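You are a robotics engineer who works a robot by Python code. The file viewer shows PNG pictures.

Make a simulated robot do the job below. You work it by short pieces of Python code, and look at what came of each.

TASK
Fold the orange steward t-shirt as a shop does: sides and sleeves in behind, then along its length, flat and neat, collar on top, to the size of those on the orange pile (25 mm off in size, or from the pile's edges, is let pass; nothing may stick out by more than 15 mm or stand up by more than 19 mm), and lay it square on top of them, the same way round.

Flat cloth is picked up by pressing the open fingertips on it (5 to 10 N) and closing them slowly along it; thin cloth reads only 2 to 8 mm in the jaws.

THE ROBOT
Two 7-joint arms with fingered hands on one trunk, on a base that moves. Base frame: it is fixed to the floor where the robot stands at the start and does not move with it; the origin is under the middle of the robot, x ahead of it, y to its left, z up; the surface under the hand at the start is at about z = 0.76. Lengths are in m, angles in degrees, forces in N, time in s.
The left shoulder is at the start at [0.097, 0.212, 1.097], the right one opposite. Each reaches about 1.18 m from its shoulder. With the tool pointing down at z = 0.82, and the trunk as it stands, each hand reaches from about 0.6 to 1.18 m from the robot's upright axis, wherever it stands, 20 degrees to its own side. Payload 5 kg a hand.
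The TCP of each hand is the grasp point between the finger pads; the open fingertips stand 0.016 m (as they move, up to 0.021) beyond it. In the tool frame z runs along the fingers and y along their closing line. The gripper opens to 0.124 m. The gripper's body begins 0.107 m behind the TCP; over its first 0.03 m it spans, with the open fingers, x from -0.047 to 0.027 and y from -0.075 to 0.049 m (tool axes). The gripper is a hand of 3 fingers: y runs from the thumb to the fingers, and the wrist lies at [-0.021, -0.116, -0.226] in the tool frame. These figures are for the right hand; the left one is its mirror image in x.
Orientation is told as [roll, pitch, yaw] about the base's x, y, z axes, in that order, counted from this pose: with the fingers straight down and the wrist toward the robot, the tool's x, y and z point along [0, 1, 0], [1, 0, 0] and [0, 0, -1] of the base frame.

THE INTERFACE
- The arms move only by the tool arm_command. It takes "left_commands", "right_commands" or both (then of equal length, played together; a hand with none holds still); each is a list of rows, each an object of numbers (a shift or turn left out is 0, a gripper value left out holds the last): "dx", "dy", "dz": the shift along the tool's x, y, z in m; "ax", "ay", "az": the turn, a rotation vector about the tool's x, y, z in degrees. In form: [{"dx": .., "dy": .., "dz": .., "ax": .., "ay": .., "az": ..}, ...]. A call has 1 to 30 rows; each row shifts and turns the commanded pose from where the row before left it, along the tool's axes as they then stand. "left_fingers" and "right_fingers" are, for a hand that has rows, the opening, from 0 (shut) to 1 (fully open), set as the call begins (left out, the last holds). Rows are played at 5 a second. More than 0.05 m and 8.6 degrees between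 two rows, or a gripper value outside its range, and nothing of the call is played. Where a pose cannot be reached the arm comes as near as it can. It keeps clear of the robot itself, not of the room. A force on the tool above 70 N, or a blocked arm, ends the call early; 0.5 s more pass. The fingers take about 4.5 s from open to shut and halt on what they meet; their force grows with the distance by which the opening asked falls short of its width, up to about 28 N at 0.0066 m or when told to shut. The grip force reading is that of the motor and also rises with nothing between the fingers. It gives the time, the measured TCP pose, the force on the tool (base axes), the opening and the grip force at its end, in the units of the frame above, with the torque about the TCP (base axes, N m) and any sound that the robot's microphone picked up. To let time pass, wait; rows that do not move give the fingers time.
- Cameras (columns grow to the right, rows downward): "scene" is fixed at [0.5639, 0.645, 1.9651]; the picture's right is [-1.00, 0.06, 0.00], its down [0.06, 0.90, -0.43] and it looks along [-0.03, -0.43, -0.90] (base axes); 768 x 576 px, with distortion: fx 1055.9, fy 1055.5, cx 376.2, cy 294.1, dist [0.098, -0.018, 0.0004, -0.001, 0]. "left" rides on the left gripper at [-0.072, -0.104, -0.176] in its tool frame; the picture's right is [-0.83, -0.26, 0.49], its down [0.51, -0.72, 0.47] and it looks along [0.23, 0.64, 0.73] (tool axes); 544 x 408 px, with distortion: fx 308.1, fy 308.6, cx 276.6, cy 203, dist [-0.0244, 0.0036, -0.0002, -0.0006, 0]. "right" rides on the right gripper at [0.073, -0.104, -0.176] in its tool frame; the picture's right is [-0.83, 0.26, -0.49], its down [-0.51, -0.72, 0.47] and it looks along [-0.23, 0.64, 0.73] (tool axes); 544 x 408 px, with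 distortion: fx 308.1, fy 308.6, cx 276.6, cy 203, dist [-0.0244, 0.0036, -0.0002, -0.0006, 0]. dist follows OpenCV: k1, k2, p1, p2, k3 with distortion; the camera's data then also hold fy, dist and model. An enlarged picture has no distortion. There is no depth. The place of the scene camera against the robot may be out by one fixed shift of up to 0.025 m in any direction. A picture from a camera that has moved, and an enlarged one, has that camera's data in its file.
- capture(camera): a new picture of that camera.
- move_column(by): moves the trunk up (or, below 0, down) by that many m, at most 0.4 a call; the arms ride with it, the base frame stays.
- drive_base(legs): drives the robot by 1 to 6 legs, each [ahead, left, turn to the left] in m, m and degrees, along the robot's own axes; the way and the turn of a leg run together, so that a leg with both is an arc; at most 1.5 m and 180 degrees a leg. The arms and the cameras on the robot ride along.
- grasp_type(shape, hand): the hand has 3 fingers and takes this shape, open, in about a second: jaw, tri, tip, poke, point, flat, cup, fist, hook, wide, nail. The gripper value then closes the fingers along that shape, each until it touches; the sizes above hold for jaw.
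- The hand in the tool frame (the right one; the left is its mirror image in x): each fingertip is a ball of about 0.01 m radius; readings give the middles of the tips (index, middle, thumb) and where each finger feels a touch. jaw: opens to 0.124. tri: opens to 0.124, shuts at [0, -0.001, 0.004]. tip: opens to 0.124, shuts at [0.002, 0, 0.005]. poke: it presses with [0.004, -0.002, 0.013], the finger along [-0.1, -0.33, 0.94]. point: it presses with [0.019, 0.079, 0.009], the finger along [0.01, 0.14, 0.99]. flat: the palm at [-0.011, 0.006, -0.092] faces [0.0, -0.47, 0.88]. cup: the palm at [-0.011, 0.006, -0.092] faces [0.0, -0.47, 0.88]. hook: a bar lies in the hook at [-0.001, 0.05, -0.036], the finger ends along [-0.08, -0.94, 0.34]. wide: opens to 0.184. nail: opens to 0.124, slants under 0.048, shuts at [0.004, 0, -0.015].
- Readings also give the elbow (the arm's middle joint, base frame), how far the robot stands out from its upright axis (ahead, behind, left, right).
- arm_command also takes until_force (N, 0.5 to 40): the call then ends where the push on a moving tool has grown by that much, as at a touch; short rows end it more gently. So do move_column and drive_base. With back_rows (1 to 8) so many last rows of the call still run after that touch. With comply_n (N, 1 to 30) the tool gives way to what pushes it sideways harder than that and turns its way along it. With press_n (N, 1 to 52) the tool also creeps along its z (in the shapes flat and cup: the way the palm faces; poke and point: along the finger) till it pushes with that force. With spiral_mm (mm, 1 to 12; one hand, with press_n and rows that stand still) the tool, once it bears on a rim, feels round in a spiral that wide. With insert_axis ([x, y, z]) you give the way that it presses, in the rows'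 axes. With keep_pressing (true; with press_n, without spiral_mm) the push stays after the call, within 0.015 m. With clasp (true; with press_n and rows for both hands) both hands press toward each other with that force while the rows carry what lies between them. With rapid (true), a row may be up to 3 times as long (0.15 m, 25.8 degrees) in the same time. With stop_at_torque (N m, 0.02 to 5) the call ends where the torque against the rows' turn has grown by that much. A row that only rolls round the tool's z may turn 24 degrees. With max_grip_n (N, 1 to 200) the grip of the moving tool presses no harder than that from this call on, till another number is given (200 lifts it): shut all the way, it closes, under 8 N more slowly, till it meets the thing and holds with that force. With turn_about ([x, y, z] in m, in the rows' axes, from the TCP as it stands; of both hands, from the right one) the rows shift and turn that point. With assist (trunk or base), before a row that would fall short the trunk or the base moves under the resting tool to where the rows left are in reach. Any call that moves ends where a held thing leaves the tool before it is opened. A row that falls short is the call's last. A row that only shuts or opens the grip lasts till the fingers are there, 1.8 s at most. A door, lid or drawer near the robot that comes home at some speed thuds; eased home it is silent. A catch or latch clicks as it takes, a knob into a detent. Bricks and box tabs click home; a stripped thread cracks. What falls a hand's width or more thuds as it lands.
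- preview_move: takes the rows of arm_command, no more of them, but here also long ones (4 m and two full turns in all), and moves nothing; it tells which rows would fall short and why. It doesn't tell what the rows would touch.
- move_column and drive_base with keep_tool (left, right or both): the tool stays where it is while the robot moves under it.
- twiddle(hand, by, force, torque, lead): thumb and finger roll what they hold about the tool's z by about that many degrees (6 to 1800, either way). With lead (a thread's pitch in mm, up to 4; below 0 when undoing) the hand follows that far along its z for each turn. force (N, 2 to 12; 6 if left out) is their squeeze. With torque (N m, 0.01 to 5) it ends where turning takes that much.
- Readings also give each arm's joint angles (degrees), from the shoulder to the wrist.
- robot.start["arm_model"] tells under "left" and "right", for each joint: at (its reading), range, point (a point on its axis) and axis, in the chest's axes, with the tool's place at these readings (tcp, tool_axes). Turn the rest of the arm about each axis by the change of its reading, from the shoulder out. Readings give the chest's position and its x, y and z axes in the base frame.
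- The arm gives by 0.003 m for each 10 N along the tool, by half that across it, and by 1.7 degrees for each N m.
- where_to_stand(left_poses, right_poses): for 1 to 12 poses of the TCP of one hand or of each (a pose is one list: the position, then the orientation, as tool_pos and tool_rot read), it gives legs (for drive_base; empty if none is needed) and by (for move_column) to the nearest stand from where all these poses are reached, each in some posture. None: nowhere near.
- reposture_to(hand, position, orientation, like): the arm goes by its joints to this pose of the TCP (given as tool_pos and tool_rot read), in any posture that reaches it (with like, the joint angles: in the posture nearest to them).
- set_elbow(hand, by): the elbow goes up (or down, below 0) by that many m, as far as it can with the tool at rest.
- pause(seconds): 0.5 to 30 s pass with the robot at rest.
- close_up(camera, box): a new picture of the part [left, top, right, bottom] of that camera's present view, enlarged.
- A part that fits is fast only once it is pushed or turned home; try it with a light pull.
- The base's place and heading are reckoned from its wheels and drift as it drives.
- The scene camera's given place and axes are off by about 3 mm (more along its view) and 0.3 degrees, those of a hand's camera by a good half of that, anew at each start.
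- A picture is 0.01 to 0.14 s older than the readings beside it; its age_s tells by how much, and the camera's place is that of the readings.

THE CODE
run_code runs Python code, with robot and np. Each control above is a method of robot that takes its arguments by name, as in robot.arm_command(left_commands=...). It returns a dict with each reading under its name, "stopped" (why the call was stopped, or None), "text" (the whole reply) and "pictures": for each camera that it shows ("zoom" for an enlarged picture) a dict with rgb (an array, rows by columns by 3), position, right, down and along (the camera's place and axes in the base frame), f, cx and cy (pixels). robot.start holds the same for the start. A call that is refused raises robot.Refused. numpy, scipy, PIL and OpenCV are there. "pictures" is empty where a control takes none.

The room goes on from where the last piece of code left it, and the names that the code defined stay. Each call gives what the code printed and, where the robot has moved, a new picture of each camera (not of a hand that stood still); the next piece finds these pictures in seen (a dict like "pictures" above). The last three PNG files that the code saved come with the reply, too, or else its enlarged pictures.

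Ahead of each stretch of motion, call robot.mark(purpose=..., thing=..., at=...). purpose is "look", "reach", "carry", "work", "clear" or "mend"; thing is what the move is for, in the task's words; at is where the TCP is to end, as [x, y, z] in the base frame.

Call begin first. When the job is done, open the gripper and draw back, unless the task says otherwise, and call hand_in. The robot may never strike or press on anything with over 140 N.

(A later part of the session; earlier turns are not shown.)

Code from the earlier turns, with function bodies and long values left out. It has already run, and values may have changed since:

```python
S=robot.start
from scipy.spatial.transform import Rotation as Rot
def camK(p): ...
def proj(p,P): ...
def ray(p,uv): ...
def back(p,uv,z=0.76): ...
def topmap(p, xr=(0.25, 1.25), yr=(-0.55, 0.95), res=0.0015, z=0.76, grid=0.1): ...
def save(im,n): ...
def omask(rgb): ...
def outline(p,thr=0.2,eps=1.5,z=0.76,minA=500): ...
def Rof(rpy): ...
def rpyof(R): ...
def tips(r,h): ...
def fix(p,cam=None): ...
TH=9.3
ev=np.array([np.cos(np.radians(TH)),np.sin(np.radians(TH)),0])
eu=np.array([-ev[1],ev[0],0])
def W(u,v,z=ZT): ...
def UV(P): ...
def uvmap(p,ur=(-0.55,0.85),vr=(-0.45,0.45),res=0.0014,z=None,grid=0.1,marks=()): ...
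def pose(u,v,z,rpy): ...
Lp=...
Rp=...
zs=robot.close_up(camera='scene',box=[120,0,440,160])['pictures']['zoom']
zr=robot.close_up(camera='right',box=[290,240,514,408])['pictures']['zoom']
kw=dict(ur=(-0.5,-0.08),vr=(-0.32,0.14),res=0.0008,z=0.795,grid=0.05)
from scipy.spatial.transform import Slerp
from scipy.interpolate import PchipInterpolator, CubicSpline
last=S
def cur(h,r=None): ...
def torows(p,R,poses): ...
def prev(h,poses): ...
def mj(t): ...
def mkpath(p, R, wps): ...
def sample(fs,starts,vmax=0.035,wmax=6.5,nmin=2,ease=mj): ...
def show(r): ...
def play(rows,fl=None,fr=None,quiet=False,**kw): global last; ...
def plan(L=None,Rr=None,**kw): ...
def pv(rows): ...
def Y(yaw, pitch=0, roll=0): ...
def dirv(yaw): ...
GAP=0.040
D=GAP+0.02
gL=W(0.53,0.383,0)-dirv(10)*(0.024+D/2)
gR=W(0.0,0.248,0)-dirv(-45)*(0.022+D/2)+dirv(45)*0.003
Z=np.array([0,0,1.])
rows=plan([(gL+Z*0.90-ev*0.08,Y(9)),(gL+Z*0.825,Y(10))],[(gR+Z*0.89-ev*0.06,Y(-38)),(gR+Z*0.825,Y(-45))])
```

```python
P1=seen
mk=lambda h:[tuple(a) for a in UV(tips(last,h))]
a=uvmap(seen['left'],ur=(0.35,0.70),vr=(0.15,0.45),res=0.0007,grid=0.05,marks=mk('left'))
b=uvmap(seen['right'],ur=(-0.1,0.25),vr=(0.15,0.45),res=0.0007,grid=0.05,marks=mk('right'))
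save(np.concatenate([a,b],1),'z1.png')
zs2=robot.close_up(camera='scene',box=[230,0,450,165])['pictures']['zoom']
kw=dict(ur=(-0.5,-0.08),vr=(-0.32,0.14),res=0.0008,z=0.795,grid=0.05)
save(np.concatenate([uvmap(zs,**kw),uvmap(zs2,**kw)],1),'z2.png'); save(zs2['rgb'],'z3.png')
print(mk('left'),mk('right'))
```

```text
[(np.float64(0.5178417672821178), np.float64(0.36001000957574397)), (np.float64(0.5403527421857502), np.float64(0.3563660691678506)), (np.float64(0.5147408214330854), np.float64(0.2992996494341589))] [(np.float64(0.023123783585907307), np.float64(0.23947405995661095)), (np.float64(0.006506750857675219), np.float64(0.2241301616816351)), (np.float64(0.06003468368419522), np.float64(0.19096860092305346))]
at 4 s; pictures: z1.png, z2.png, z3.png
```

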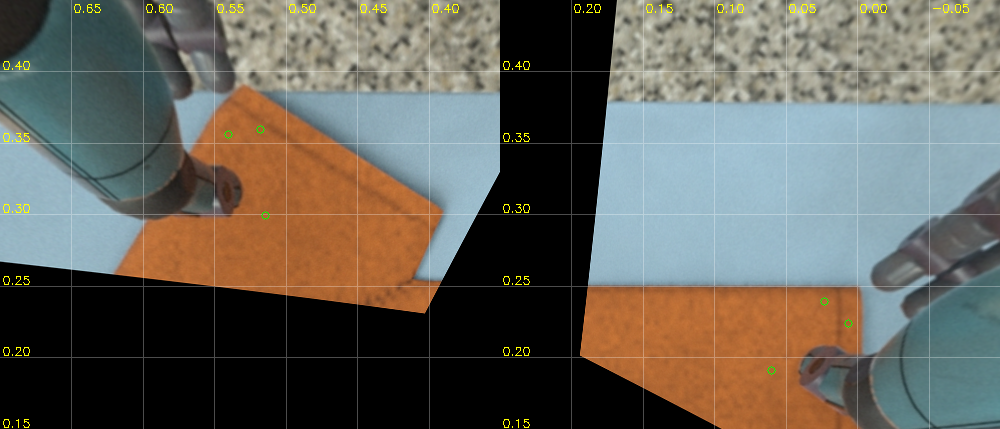

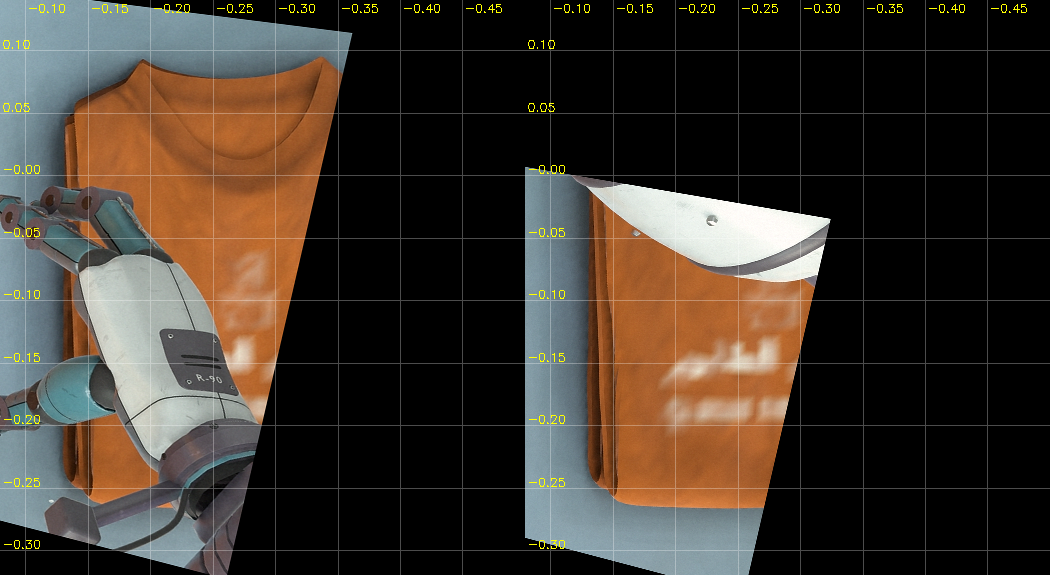

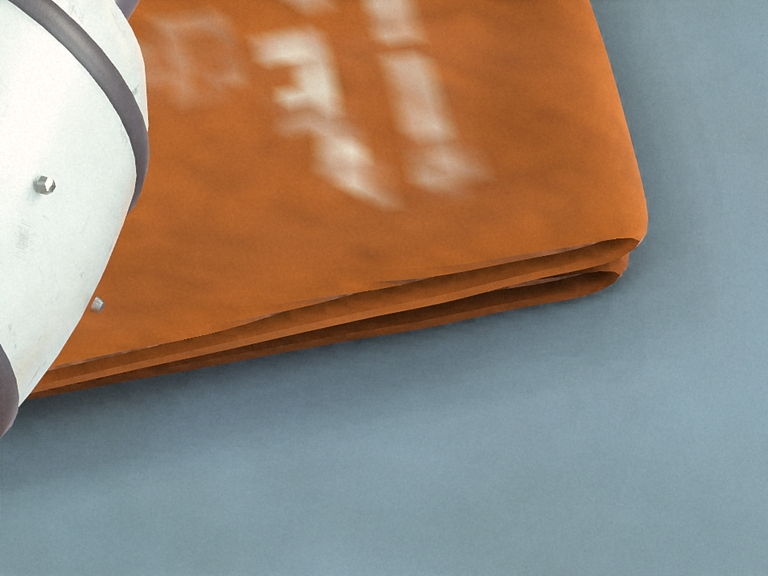

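```python
gL=gL-0.002*eu+0.002*ev; gR=gR+0.002*eu
rows=plan([(gL+Z*0.787,Y(10))],[(gR+Z*0.787,Y(-45))],vmax=0.018)
r=play(rows,quiet=True)
still=lambda n:[dict(dx=0.) for _ in range(n)]
r=play({'left':still(4),'right':still(4)},press_n=7)
print(r['text'])
```

```text
left uv [0.5182 0.332 ] z 0.7838 rot [0.0, -0.3, 19.0] F [0.4, 1.4, 8.0] w 0.0401 g 0.0 q [-31.4, 135.4, 33.3, 70.4, 89.5, -31.0, 51.9]
right uv [0.0413 0.2137] z 0.7779 rot [-0.1, 0.0, -35.7] F [0.6, 0.2, 2.2] w 0.0401 g 0.0 q [119.7, 14.0, -92.7, 76.3, 48.9, -90.8, 99.8]
t 7.0 stopped None
time_s: 7.0
left_tool_pos: [0.9462, 0.5203, 0.7838]
left_tool_rot: [0.0, -0.3, 19.0]
left_contact_force: [0.4, 1.4, 8.0]
left_mean force: [0.7, 0.88, 3.52]
left_ft_torque: [-0.09, 0.07, -0.04]
left_gripper_width: 0.0401
left_grip_force: 0.0
left_shape: jaw
left_fingertips: [[-0.008, 0.0292, 0.0049], [0.0148, 0.0296, 0.0052], [-0.0003, -0.0311, 0.0043]]
left_joint angles: [-31.4, 135.4, 33.3, 70.4, 89.5, -31.0, 51.9]
left_elbow: [0.435, 0.5332, 1.2068]
right_tool_pos: [0.9065, 0.0306, 0.7779]
right_tool_rot: [-0.1, 0.0, -35.7]
right_contact_force: [0.6, 0.2, 2.2]
right_mean force: [0.24, 0.05, 0.69]
right_ft_torque: [-0.03, -0.01, 0.0]
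right_gripper_width: 0.0401
right_grip_force: 0.0
right_shape: jaw
right_fingertips: [[0.0081, 0.0294, 0.0051], [-0.0145, 0.0303, 0.005], [-0.0001, -0.031, 0.0043]]
right_joint angles: [119.7, 14.0, -92.7, 76.3, 48.9, -90.8, 99.8]
right_elbow: [0.5672, -0.2921, 1.0461]
left joints allow a turn about the tool's z of: [80.0, -80.0]
right joints allow a turn about the tool's z of: [80.0, -160.0]
trunk travel left (down, up): [-0.286, 0.278]
robot x, y, heading: [0.0004, 0.0008, -0.1]
stands out: [1.01, 0.3, 0.64, 0.37]
chest position: [0.0797, -0.0004, 1.1084]
chest axes: [[0.8132, 0.0001, -0.582], [0.0, 1.0, 0.0003], [0.582, -0.0003, 0.8132]]
at 7 s; pictures: scene, right, left
```

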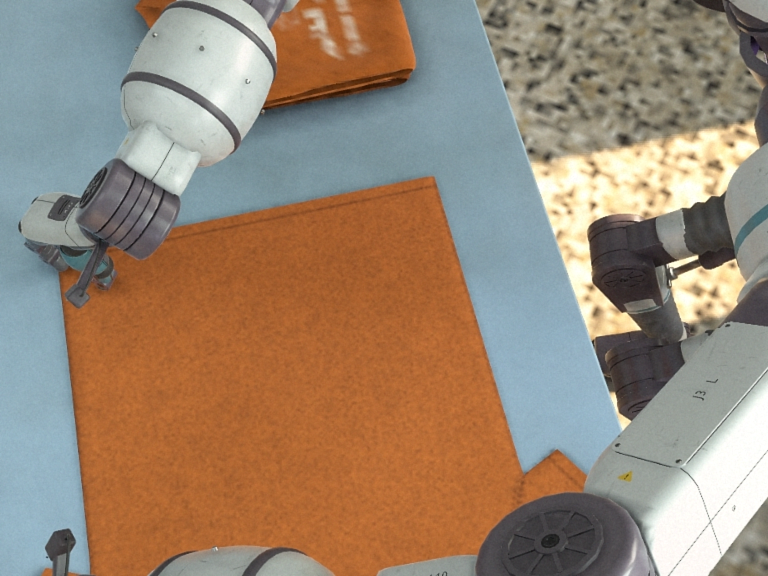

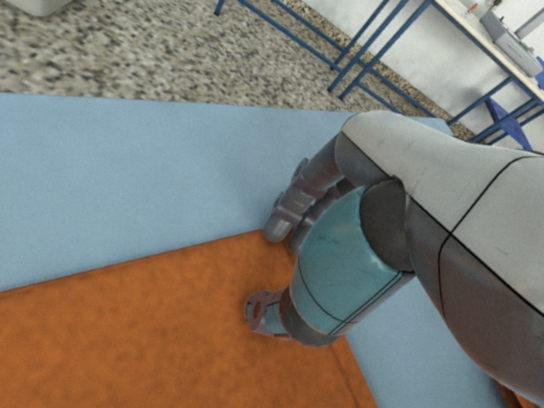

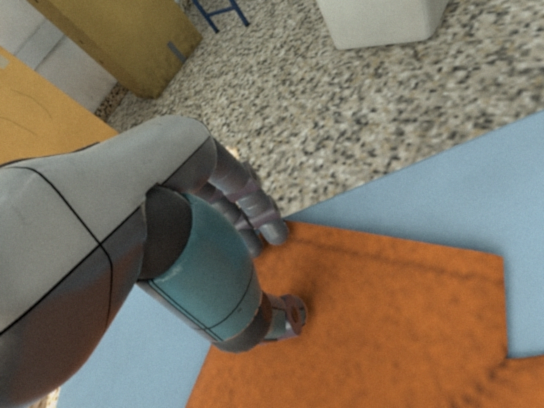

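```python
r=play({'left':still(3),'right':still(3)},press_n=7)
robot.mark(purpose='work',thing='pinch the far sleeve and hem corner of the orange t-shirt',at=[float(a) for a in gL-dirv(10)*0.02+Z*0.783])
cl=[dict(dy=-0.0027) for _ in range(7)]+still(4)
r=play({'left':cl,'right':cl},fl=0,fr=0,press_n=7)
print(r['text'])
for c in('left','right'): save(robot.close_up(camera=c,box=[172,170,372,320+30])['pictures']['zoom']['rgb'],'z_%s.png'%c)
save(robot.close_up(camera='scene',box=[10,190,210,340])['pictures']['zoom']['rgb'],'z_scene.png')
```

```text
left uv [0.5182 0.3317] z 0.7841 rot [0.0, -0.4, 19.0] F [0.0, 1.4, 7.2] w 0.0393 g 0.1 q [-31.3, 135.4, 33.2, 70.5, 89.2, -30.9, 52.3]
right uv [0.0411 0.2139] z 0.7777 rot [0.0, -0.2, -35.8] F [0.5, -0.6, 7.7] w 0.0398 g 0.0 q [119.7, 14.0, -92.6, 76.2, 48.6, -90.8, 99.9]
t 8.2 stopped None
left uv [0.5145 0.3122] z 0.7836 rot [0.0, 0.0, 19.0] F [0.7, -0.8, 5.7] w 0.0 g 27.4 q [-29.0, 134.3, 31.5, 74.8, 85.9, -31.2, 56.2]
right uv [0.0557 0.2001] z 0.7773 rot [0.1, 0.0, -35.7] F [0.5, 1.2, 6.6] w 0.0 g 27.6 q [119.3, 13.8, -92.3, 78.4, 48.4, -92.4, 101.6]
t 10.7 stopped None
time_s: 10.7
left_tool_pos: [0.9272, 0.5135, 0.7836]
left_tool_rot: [0.0, 0.0, 19.0]
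left_contact_force: [0.7, -0.8, 5.7]
left_mean force: [1.1, 0.41, 7.53]
left_ft_torque: [-0.11, 0.15, -0.01]
left_gripper_width: 0.0
left_grip_force: 27.4
left_shape: jaw
left_fingertips: [[-0.0086, 0.0048, 0.0064], [0.0146, 0.0025, 0.0039], [-0.0006, -0.0119, 0.0042]]
left_joint angles: [-29.0, 134.3, 31.5, 74.8, 85.9, -31.2, 56.2]
left_elbow: [0.424, 0.5412, 1.2171]
right_tool_pos: [0.8908, 0.0426, 0.7773]
right_tool_rot: [0.1, 0.0, -35.7]
right_contact_force: [0.5, 1.2, 6.6]
right_mean force: [0.66, -0.03, 6.79]
right_ft_torque: [0.06, 0.06, 0.01]
right_gripper_width: 0.0
right_grip_force: 27.6
right_shape: jaw
right_fingertips: [[0.0104, 0.0053, 0.0059], [-0.0159, 0.0008, 0.0043], [-0.0005, -0.0104, 0.0035]]
right_joint angles: [119.3, 13.8, -92.3, 78.4, 48.4, -92.4, 101.6]
right_elbow: [0.567, -0.291, 1.0431]
left joints allow a turn about the tool's z of: [90.0, -90.0]
right joints allow a turn about the tool's z of: [90.0, -170.0]
trunk travel left (down, up): [-0.286, 0.278]
robot x, y, heading: [0.0003, 0.0008, -0.1]
stands out: [0.98, 0.3, 0.64, 0.37]
chest position: [0.0795, -0.0005, 1.1083]
chest axes: [[0.8133, 0.0002, -0.5819], [0.0, 1.0, 0.0003], [0.5819, -0.0003, 0.8133]]
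at 11 s; pictures: scene, right, left, z_left.png, z_right.png, z_scene.png
```

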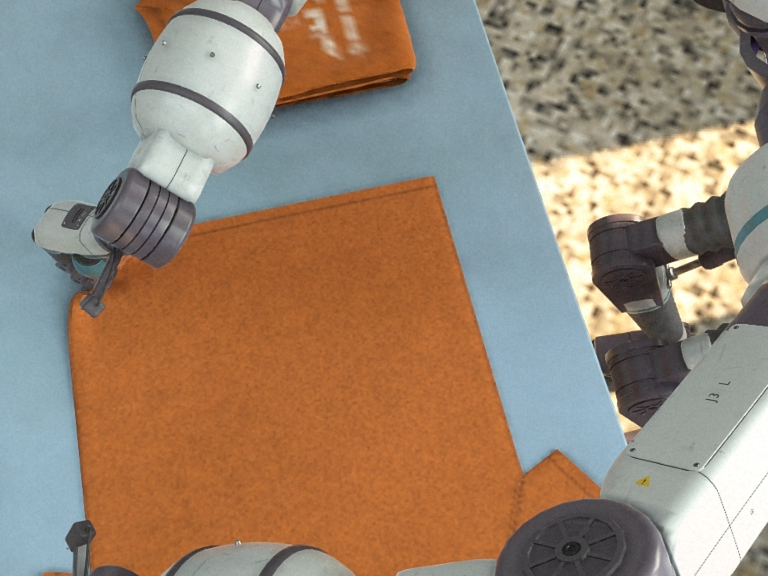

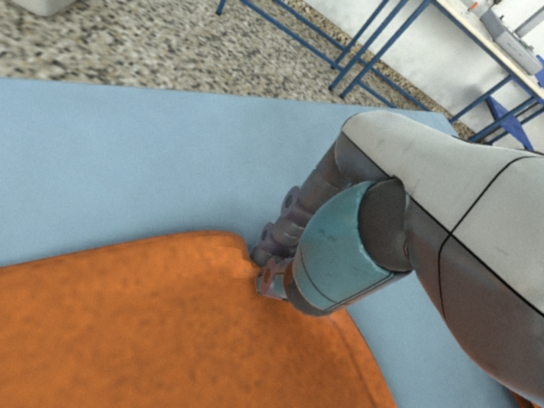

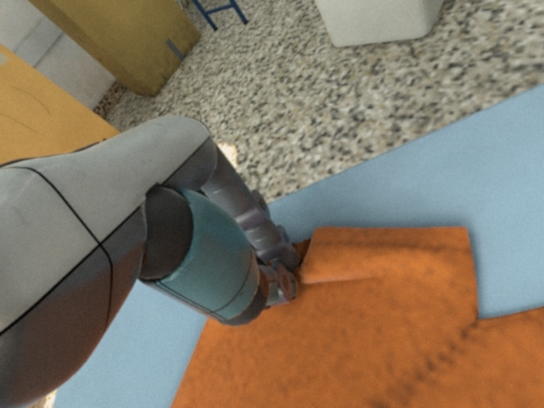

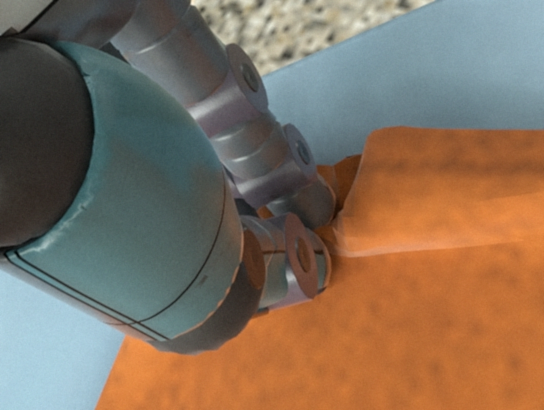

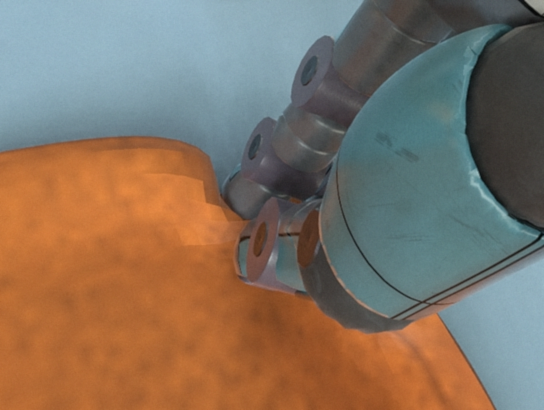

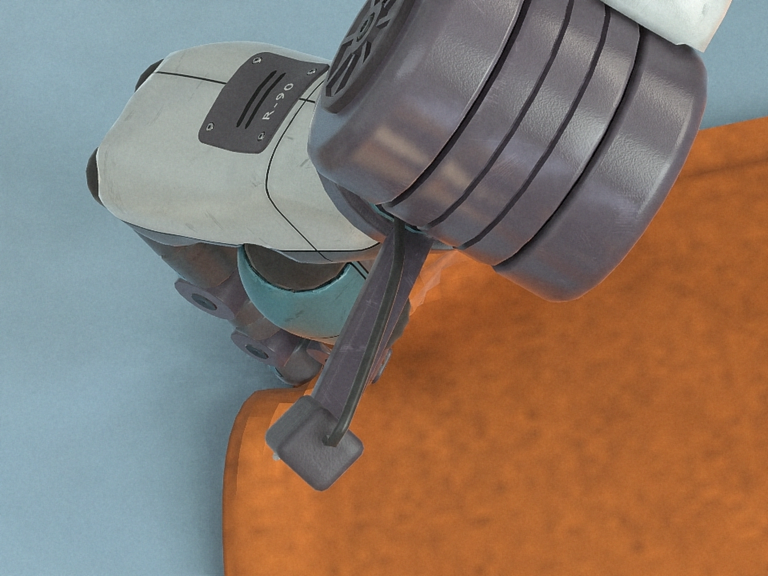

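```python
def arcf(u0,v0,vf,z0,k,yaw0,yaw1,t0,t1,dz1=0.012,pitch1=0,du=0):
    def f(s):
        t=t0+(t1-t0)*s; th=np.pi*t
        v=vf+(v0-vf)*np.cos(th); z=z0+k*abs(v0-vf)*np.sin(th)+dz1*t
        return W(u0+du*t,v,z),Y(yaw0+(yaw1-yaw0)*t,pitch1*t)
    return f
VF=0.138
aL=lambda t0,t1:arcf(0.5145,0.312,VF,0.7836,0.8,10,-10,t0,t1)
aR=lambda t0,t1:arcf(0.0557,0.200,VF,0.7773,0.8,-45,45,t0,t1)
st=lambda:{h:cur(h) for h in('left','right')}
rows=sample({'left':aL(0,0.5),'right':aR(0,0.5)},st(),vmax=0.028)
if pv(rows):
    robot.mark(purpose='work',thing='fold the far side and sleeve of the orange t-shirt in',at=[float(a) for a in aL(0,1)(1)[0]])
    r=play(rows)
```

```text
14 rows: every row is in reach
left uv [0.5148 0.1381] z 0.9245 rot [-0.3, 0.2, 9.5] F [0.2, 0.1, 0.1] w 0.0 g 28.3 q [3.0, 113.8, 24.6, 106.2, 79.1, -46.9, 49.2]
right uv [0.0549 0.1386] z 0.8284 rot [-0.1, 0.0, 9.1] F [0.1, 0.0, -0.5] w 0.0 g 28.1 q [122.7, 28.6, -91.4, 98.4, 53.3, -70.9, 67.3]
t 14.1 stopped None
at 14 s; pictures: scene, right, left
```

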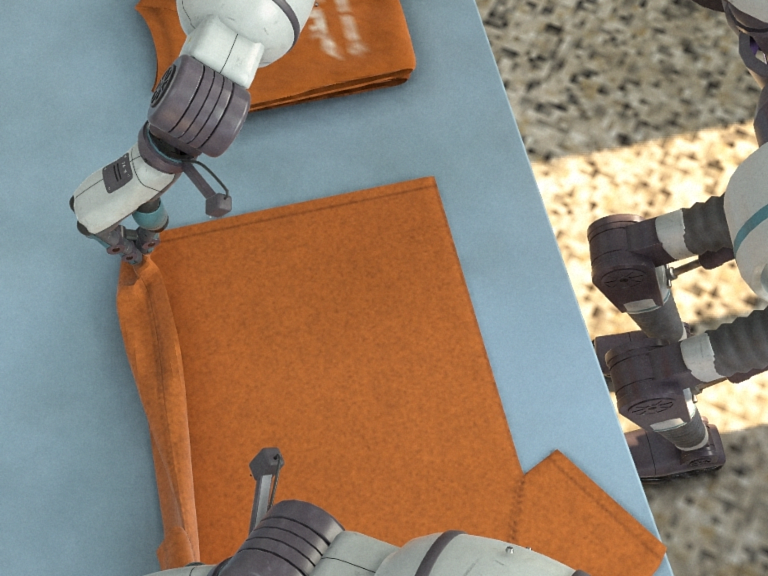

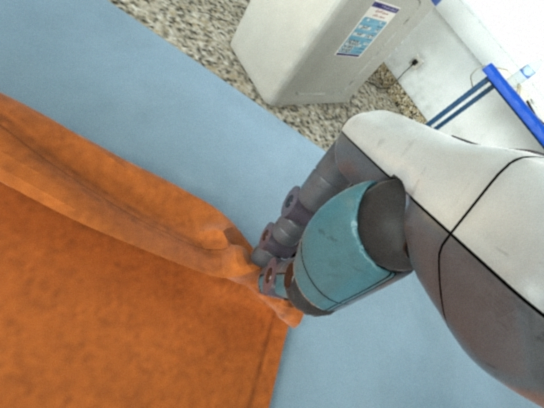

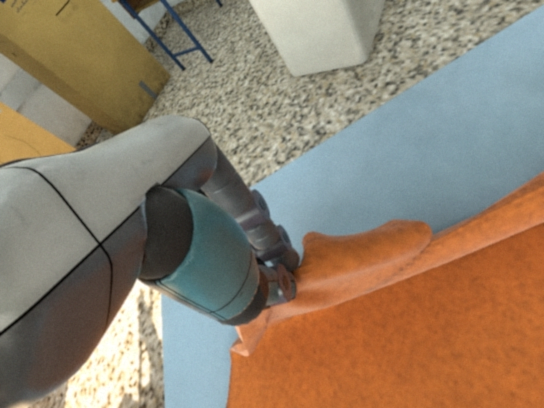

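```python
save(robot.close_up(camera='scene',box=[20,200,340,440])['pictures']['zoom']['rgb'],'z1.png')
save(robot.close_up(camera='scene',box=[20,336,340,576])['pictures']['zoom']['rgb'],'z2.png')
save(robot.close_up(camera='right',box=[0,90,360,360])['pictures']['zoom']['rgb'],'z3.png')
```

```text
at 15 s; pictures: z1.png, z2.png, z3.png
```

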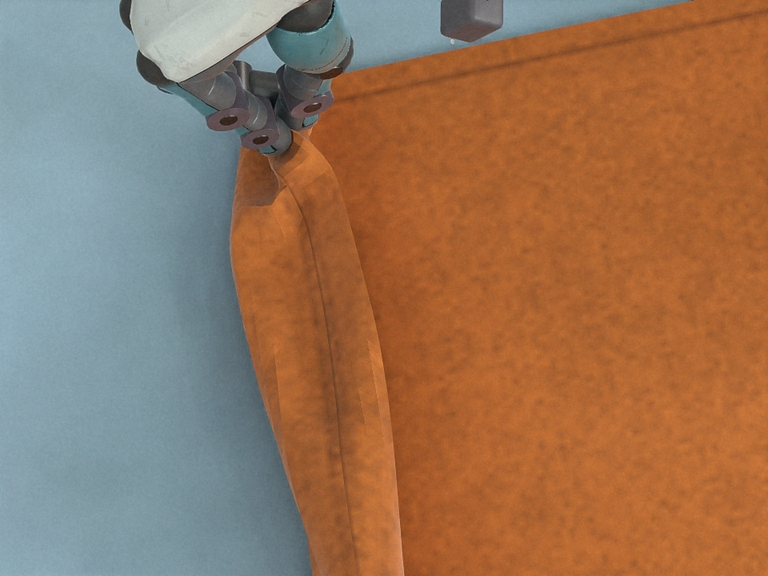

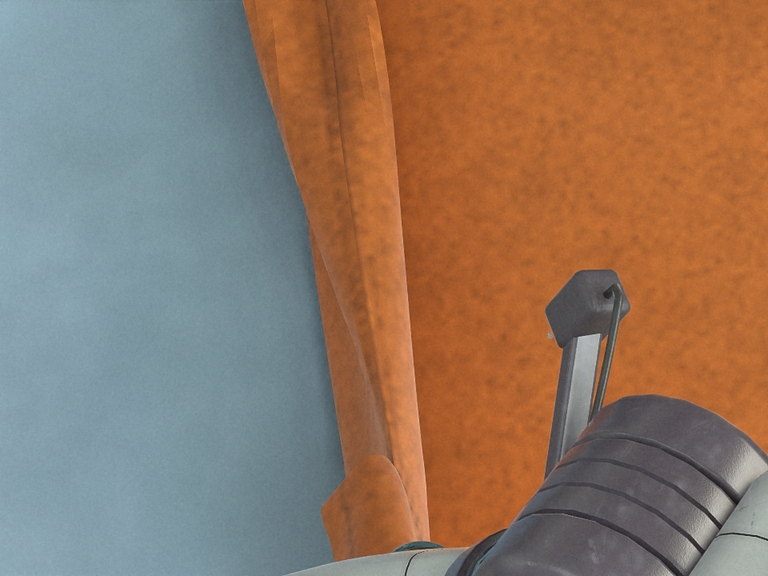

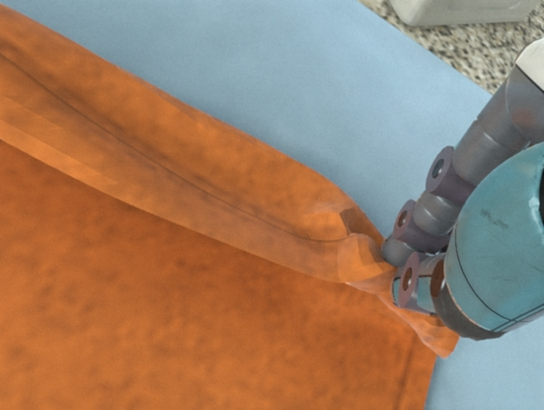

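```python
rows=sample({'left':aL(0.5,1),'right':aR(0.5,1)},st(),vmax=0.028)
if pv(rows):
    r=play(rows)
    save(uvmap(robot.capture(camera='scene')['pictures']['scene'],ur=(-0.1,0.6),vr=(-0.3,0.3),res=0.0008,z=0.767,grid=0.05),'z1.png')
```

```text
14 rows: every row is in reach
left uv [ 0.5151 -0.0352] z 0.7952 rot [0.1, 0.0, -0.5] F [0.3, 0.5, 0.5] w 0.0 g 28.0 q [14.4, 70.3, 22.0, 128.6, 56.7, -68.7, 31.1]
right uv [0.0554 0.0763] z 0.7889 rot [-0.2, 0.0, 54.5] F [0.0, 0.1, 0.3] w 0.0 g 27.9 q [120.1, 36.6, -92.6, 101.4, 75.7, -48.9, 14.2]
t 17.9 stopped None
at 18 s; pictures: scene, right, left, z1.png
```

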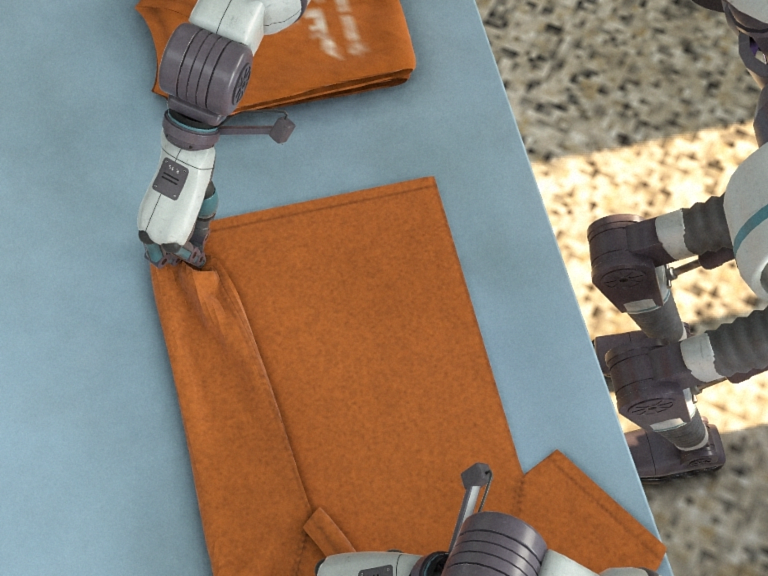

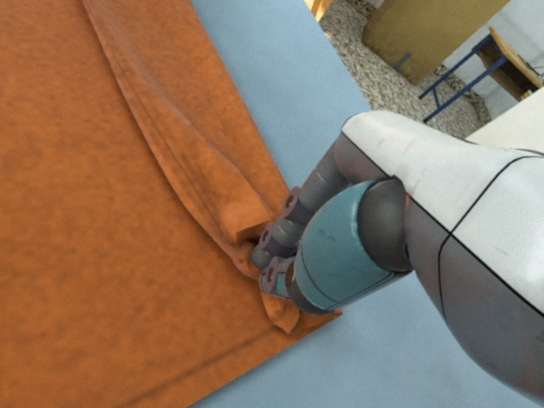

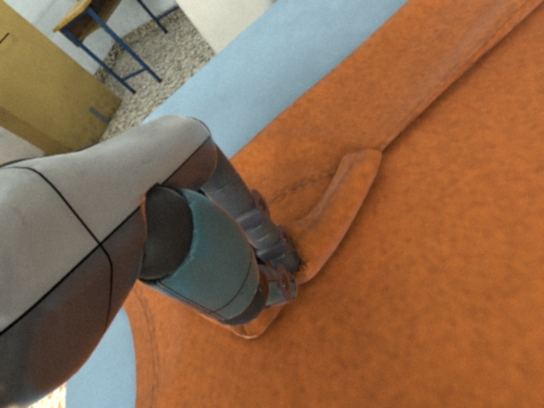

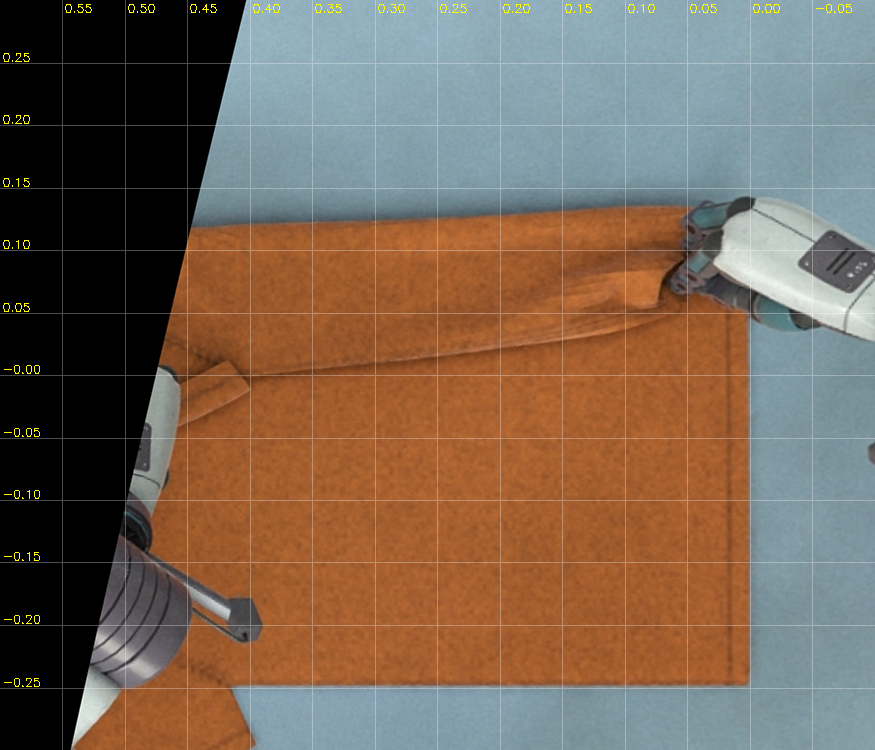

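```python
save(uvmap(seen['left'],ur=(0.1,0.8),vr=(-0.3,0.3),res=0.0008,z=0.773,grid=0.05),'z1.png')
save(robot.close_up(camera='left',box=[100,110,420,350])['pictures']['zoom']['rgb'],'z2.png')
save(robot.close_up(camera='right',box=[130,150,390,345])['pictures']['zoom']['rgb'],'z3.png')
```

```text
at 18 s; pictures: z1.png, z2.png, z3.png
```

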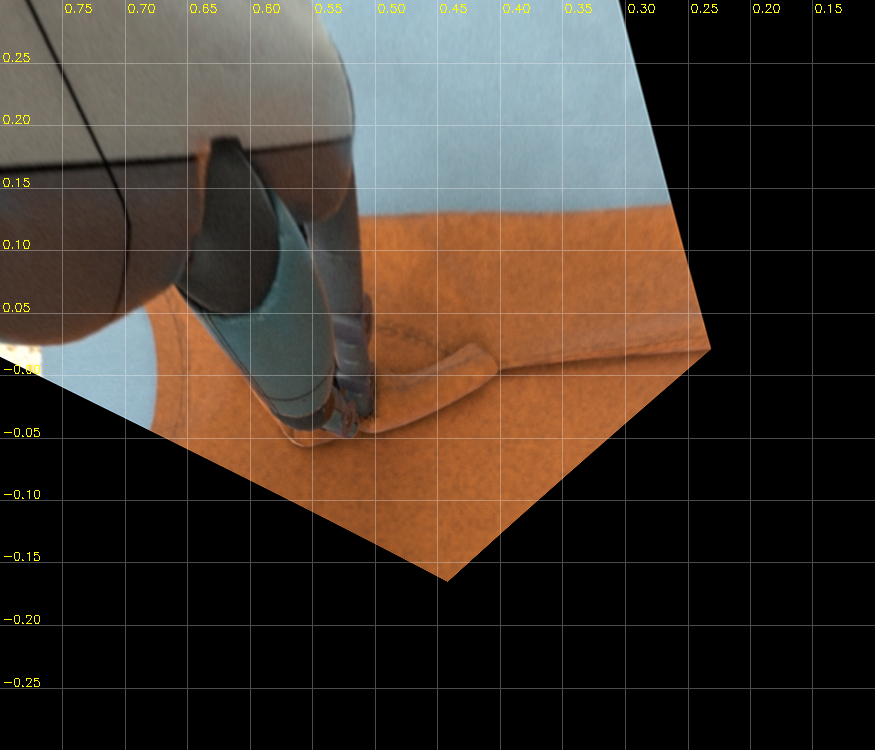

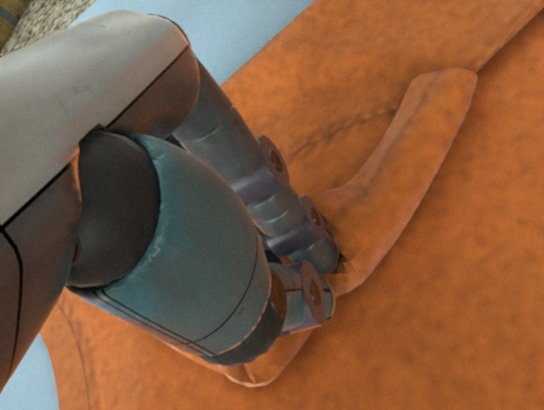

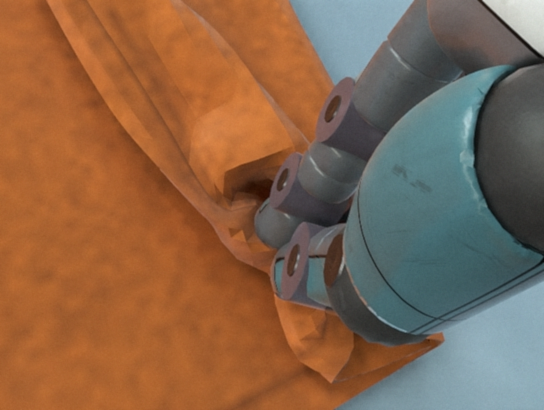

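```python
rows=plan([(W(0.5145,0.03,0.865),Y(-7)),(W(0.5145,0.145,0.885),Y(0))],None,vmax=0.035)
p1,R1=W(0.5145,0.145,0.885),Y(0)
f=mkpath(p1,R1,[(W(0.5145,0.06,0.862),Y(-6)),(W(0.5145,-0.002,0.797),Y(-10))])
rows2=sample({'left':f},{'left':(p1,R1)},vmax=0.03)
rows={'left':rows['left']+rows2['left']}
if pv(rows):
    robot.mark(purpose='mend',thing='far fold of the orange t-shirt, laid too far in',at=[float(a) for a in W(0.5145,-0.002,0.797)])
    r=play(rows)
    save(uvmap(robot.capture(camera='scene')['pictures']['scene'],ur=(-0.1,0.6),vr=(-0.3,0.3),res=0.0008,z=0.767,grid=0.05),'z1.png')
```

```text
18 rows: every row is in reach
left uv [ 0.5147 -0.0013] z 0.7975 rot [0.0, -0.4, -1.2] F [0.5, 0.7, 0.4] w 0.0 g 28.5 q [16.8, 79.4, 15.0, 124.3, 59.1, -60.4, 34.9]
right uv [0.0555 0.0764] z 0.7893 rot [-0.2, 0.0, 54.4] F [0.1, -0.1, 0.3] w 0.0 g 28.1 q [120.1, 36.6, -92.6, 101.4, 75.7, -48.9, 14.3]
t 22.5 stopped None
at 22 s; pictures: scene, left, z1.png
```

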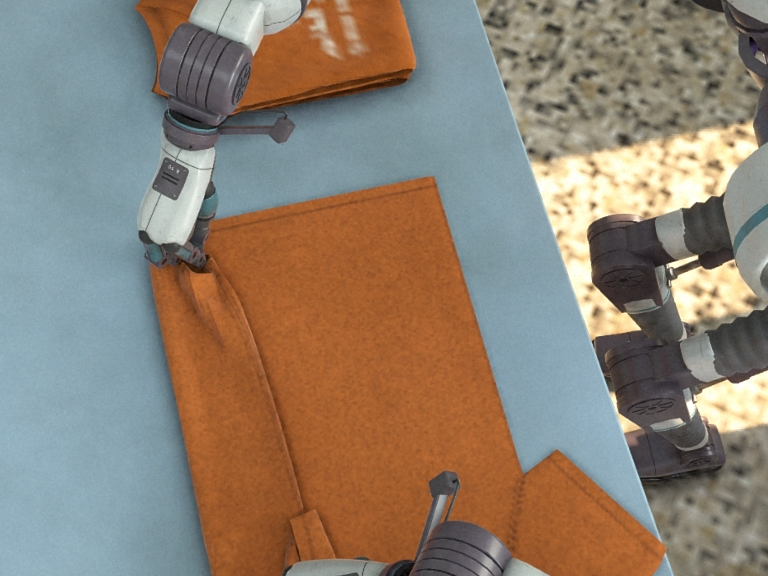

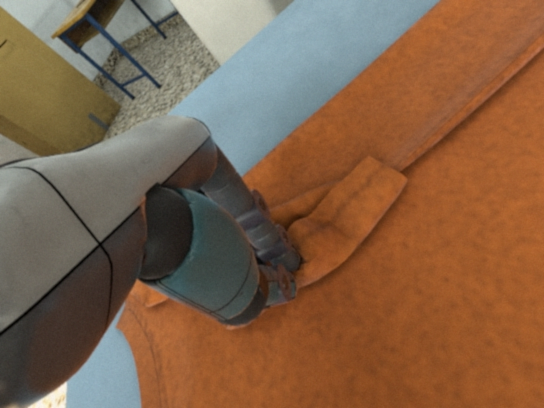

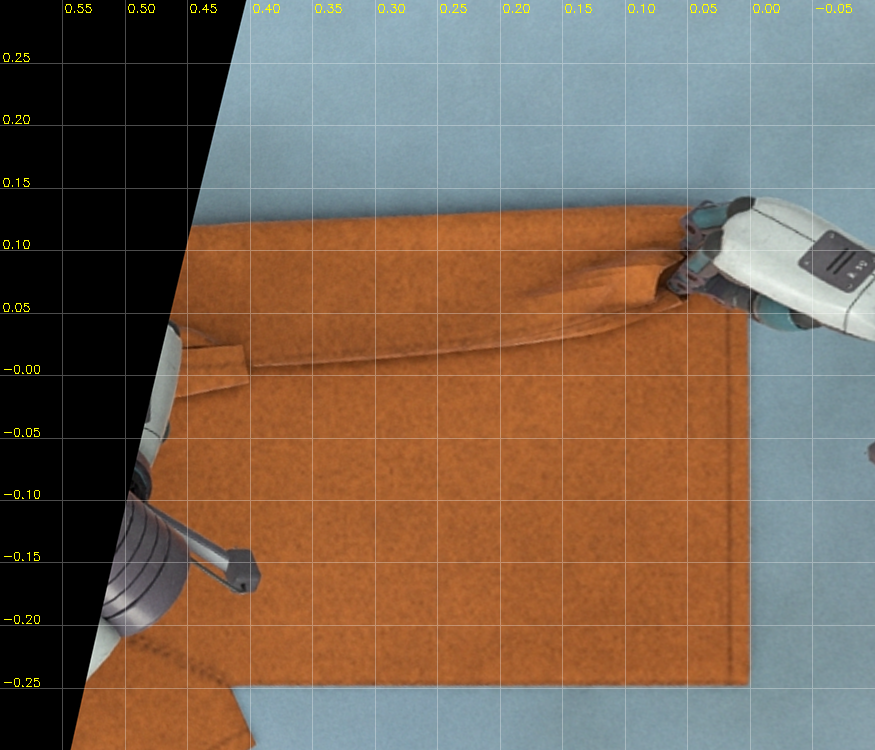

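```python
save(uvmap(seen['left'],ur=(0.1,0.8),vr=(-0.2,0.3),res=0.0008,z=0.775,grid=0.05),'z1.png')
save(robot.close_up(camera='left',box=[100,110,420,350])['pictures']['zoom']['rgb'],'z2.png')
save(robot.close_up(camera='scene',box=[160,426,360,576])['pictures']['zoom']['rgb'],'z3.png')
```

```text
at 22 s; pictures: z1.png, z2.png, z3.png
```

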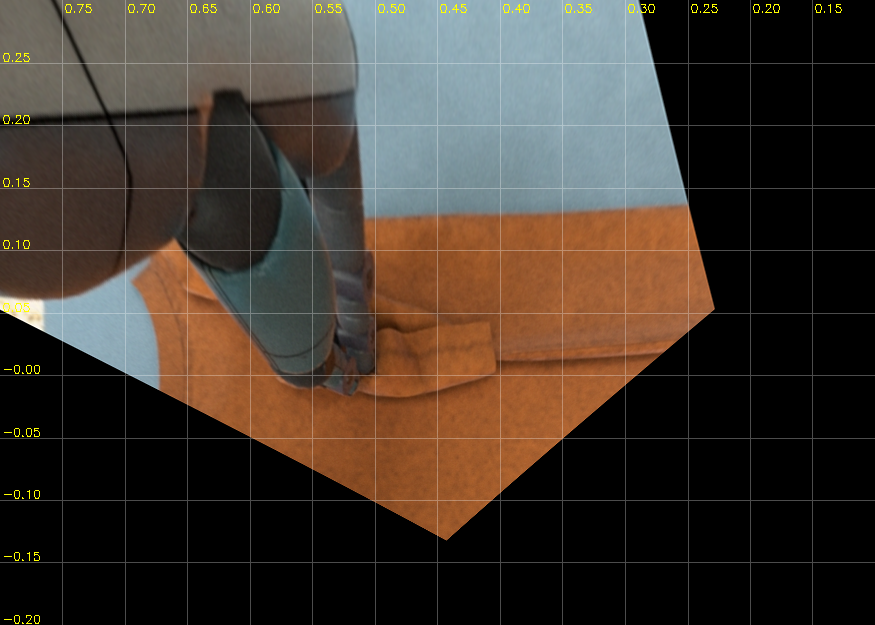

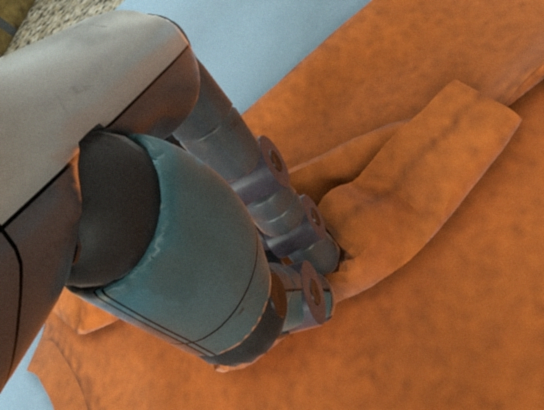

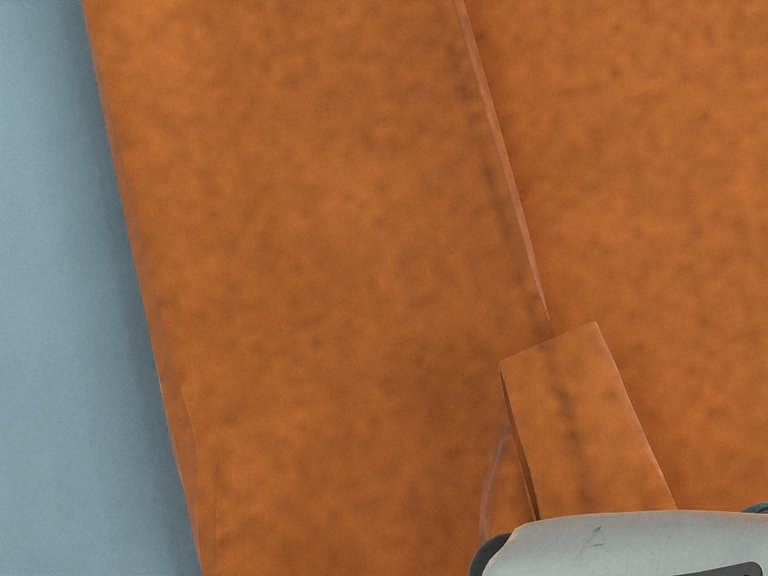

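```python
robot.mark(purpose='work',thing='lay the far flap of the orange t-shirt flat',at=[float(a) for a in W(0.5145,-0.032,0.795)])
rows=plan([(W(0.5145,-0.032,0.795),Y(-10))],None,vmax=0.012)
r=play(rows,quiet=True)
r=play({'right':still(6)},press_n=2.5)
print(r['text'])
```

```text
left uv [ 0.5146 -0.0324] z 0.7948 rot [0.0, 0.2, -0.6] F [0.7, 0.2, -0.1] w 0.0 g 28.2 q [11.8, 73.4, 22.5, 128.1, 57.5, -66.0, 32.9]
right uv [0.0556 0.076 ] z 0.7854 rot [-0.2, 0.0, 54.4] F [0.0, 0.2, 1.0] w 0.0 g 27.3 q [119.8, 36.5, -92.7, 101.3, 75.4, -48.7, 14.3]
t 25.0 stopped None
time_s: 25.0
left_tool_pos: [0.5872, 0.4579, 0.7948]
left_tool_rot: [0.0, 0.2, -0.6]
left_contact_force: [0.7, 0.2, -0.1]
left_mean force: [0.59, 0.26, -0.15]
left_ft_torque: [-0.05, 0.07, -0.01]
left_gripper_width: 0.0
left_grip_force: 28.2
left_shape: jaw
left_fingertips: [[-0.0095, 0.0052, 0.0047], [0.0146, 0.0025, 0.0039], [0.0013, -0.0121, 0.0039]]
left_joint angles: [11.8, 73.4, 22.5, 128.1, 57.5, -66.0, 32.9]
left_elbow: [0.077, 0.6739, 0.97]
right_tool_pos: [0.7683, 0.0224, 0.7854]
right_tool_rot: [-0.2, 0.0, 54.4]
right_contact_force: [0.0, 0.2, 1.0]
right_mean force: [0.06, 0.17, 0.72]
right_ft_torque: [0.02, 0.0, 0.01]
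right_gripper_width: 0.0
right_grip_force: 27.3
right_shape: jaw
right_fingertips: [[0.0088, 0.0029, 0.005], [-0.016, 0.0021, 0.0039], [-0.0034, -0.0079, 0.0036]]
right_joint angles: [119.8, 36.5, -92.7, 101.3, 75.4, -48.7, 14.3]
right_elbow: [0.4999, -0.4668, 1.054]
right joints allow a turn about the tool's z of: [160.0, -180.0]
trunk travel left (down, up): [-0.286, 0.278]
robot x, y, heading: [0.0004, 0.0008, -0.1]
stands out: [0.82, 0.3, 0.76, 0.55]
chest position: [0.0804, -0.0, 1.1087]
chest axes: [[0.8128, -0.0001, -0.5826], [0.0001, 1.0, 0.0], [0.5826, 0.0, 0.8128]]
at 25 s; pictures: scene, right, left
```

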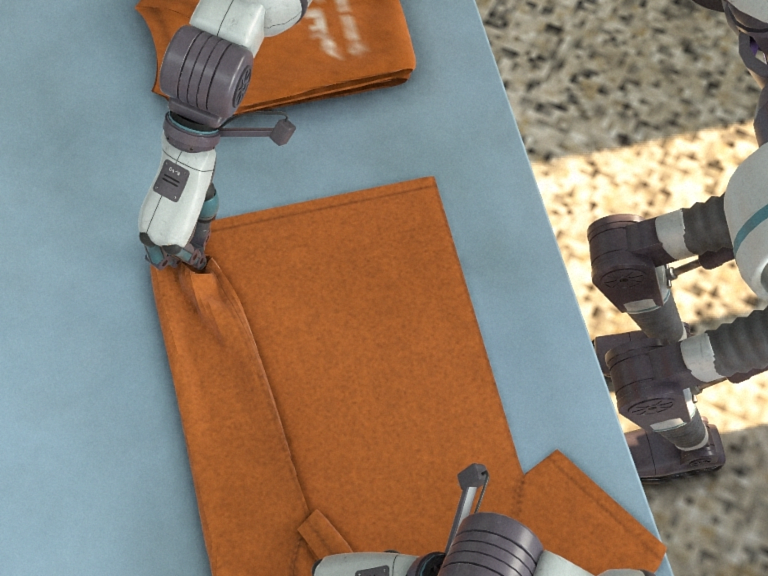

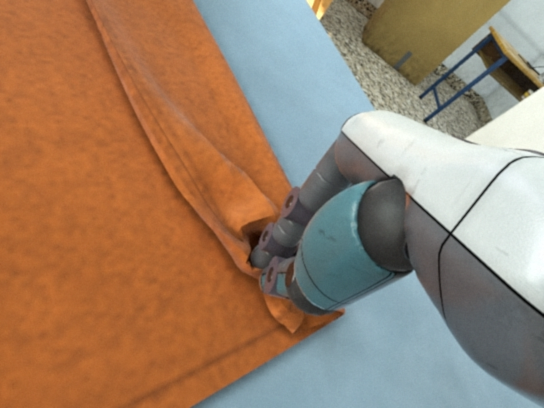

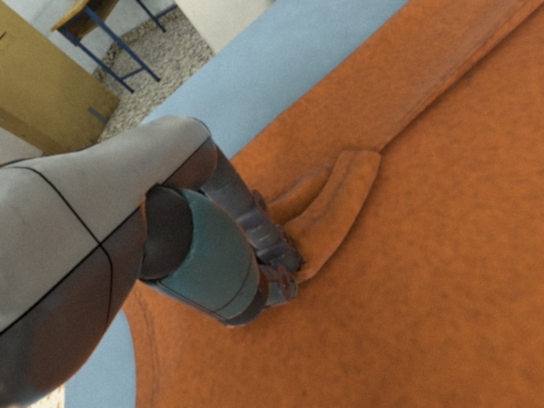

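```python
robot.mark(purpose='clear',thing='let go of the far flap of the orange t-shirt',at=[float(a) for a in W(0.5145,-0.05,0.80)])
pL,_=cur('left'); pR,_=cur('right')
tL=pL-dirv(-10)*0.020+Z*0.003; tR=pR-dirv(45)*0.022+Z*0.005
rows=plan([(tL,Y(-10,-10))],[(tR,Y(45,-10))],nmin=8,ease=lambda t:t)
r=play(rows,fl=0.32,fr=0.32)
print(r['left_fingertips'],r['right_fingertips'])
save(robot.close_up(camera='left',box=[130,130,410,340])['pictures']['zoom']['rgb'],'z1.png')
save(robot.close_up(camera='right',box=[130,150,390,345])['pictures']['zoom']['rgb'],'z2.png')
save(robot.close_up(camera='scene',box=[120,200,300,335])['pictures']['zoom']['rgb'],'z3.png')
```

```text
left uv [ 0.5182 -0.0519] z 0.7976 rot [0.2, 9.8, -0.5] F [0.7, 0.2, -0.1] w 0.0394 g 0.1 q [13.2, 79.7, 20.4, 126.3, 66.0, -70.9, 33.6]
right uv [0.0395 0.0602] z 0.7898 rot [0.2, 10.1, 54.4] F [0.2, -0.1, 0.1] w 0.0396 g 0.0 q [122.6, 34.4, -93.8, 99.1, 81.3, -58.5, 12.3]
t 27.3 stopped None
[[-0.0094, 0.0304, 0.0043], [0.0144, 0.0302, 0.0048], [0.0002, -0.0301, 0.0047]] [[0.0078, 0.0299, 0.0054], [-0.0162, 0.0289, 0.0049], [-0.0004, -0.0299, 0.0032]]
at 27 s; pictures: scene, right, left, z1.png, z2.png, z3.png
```

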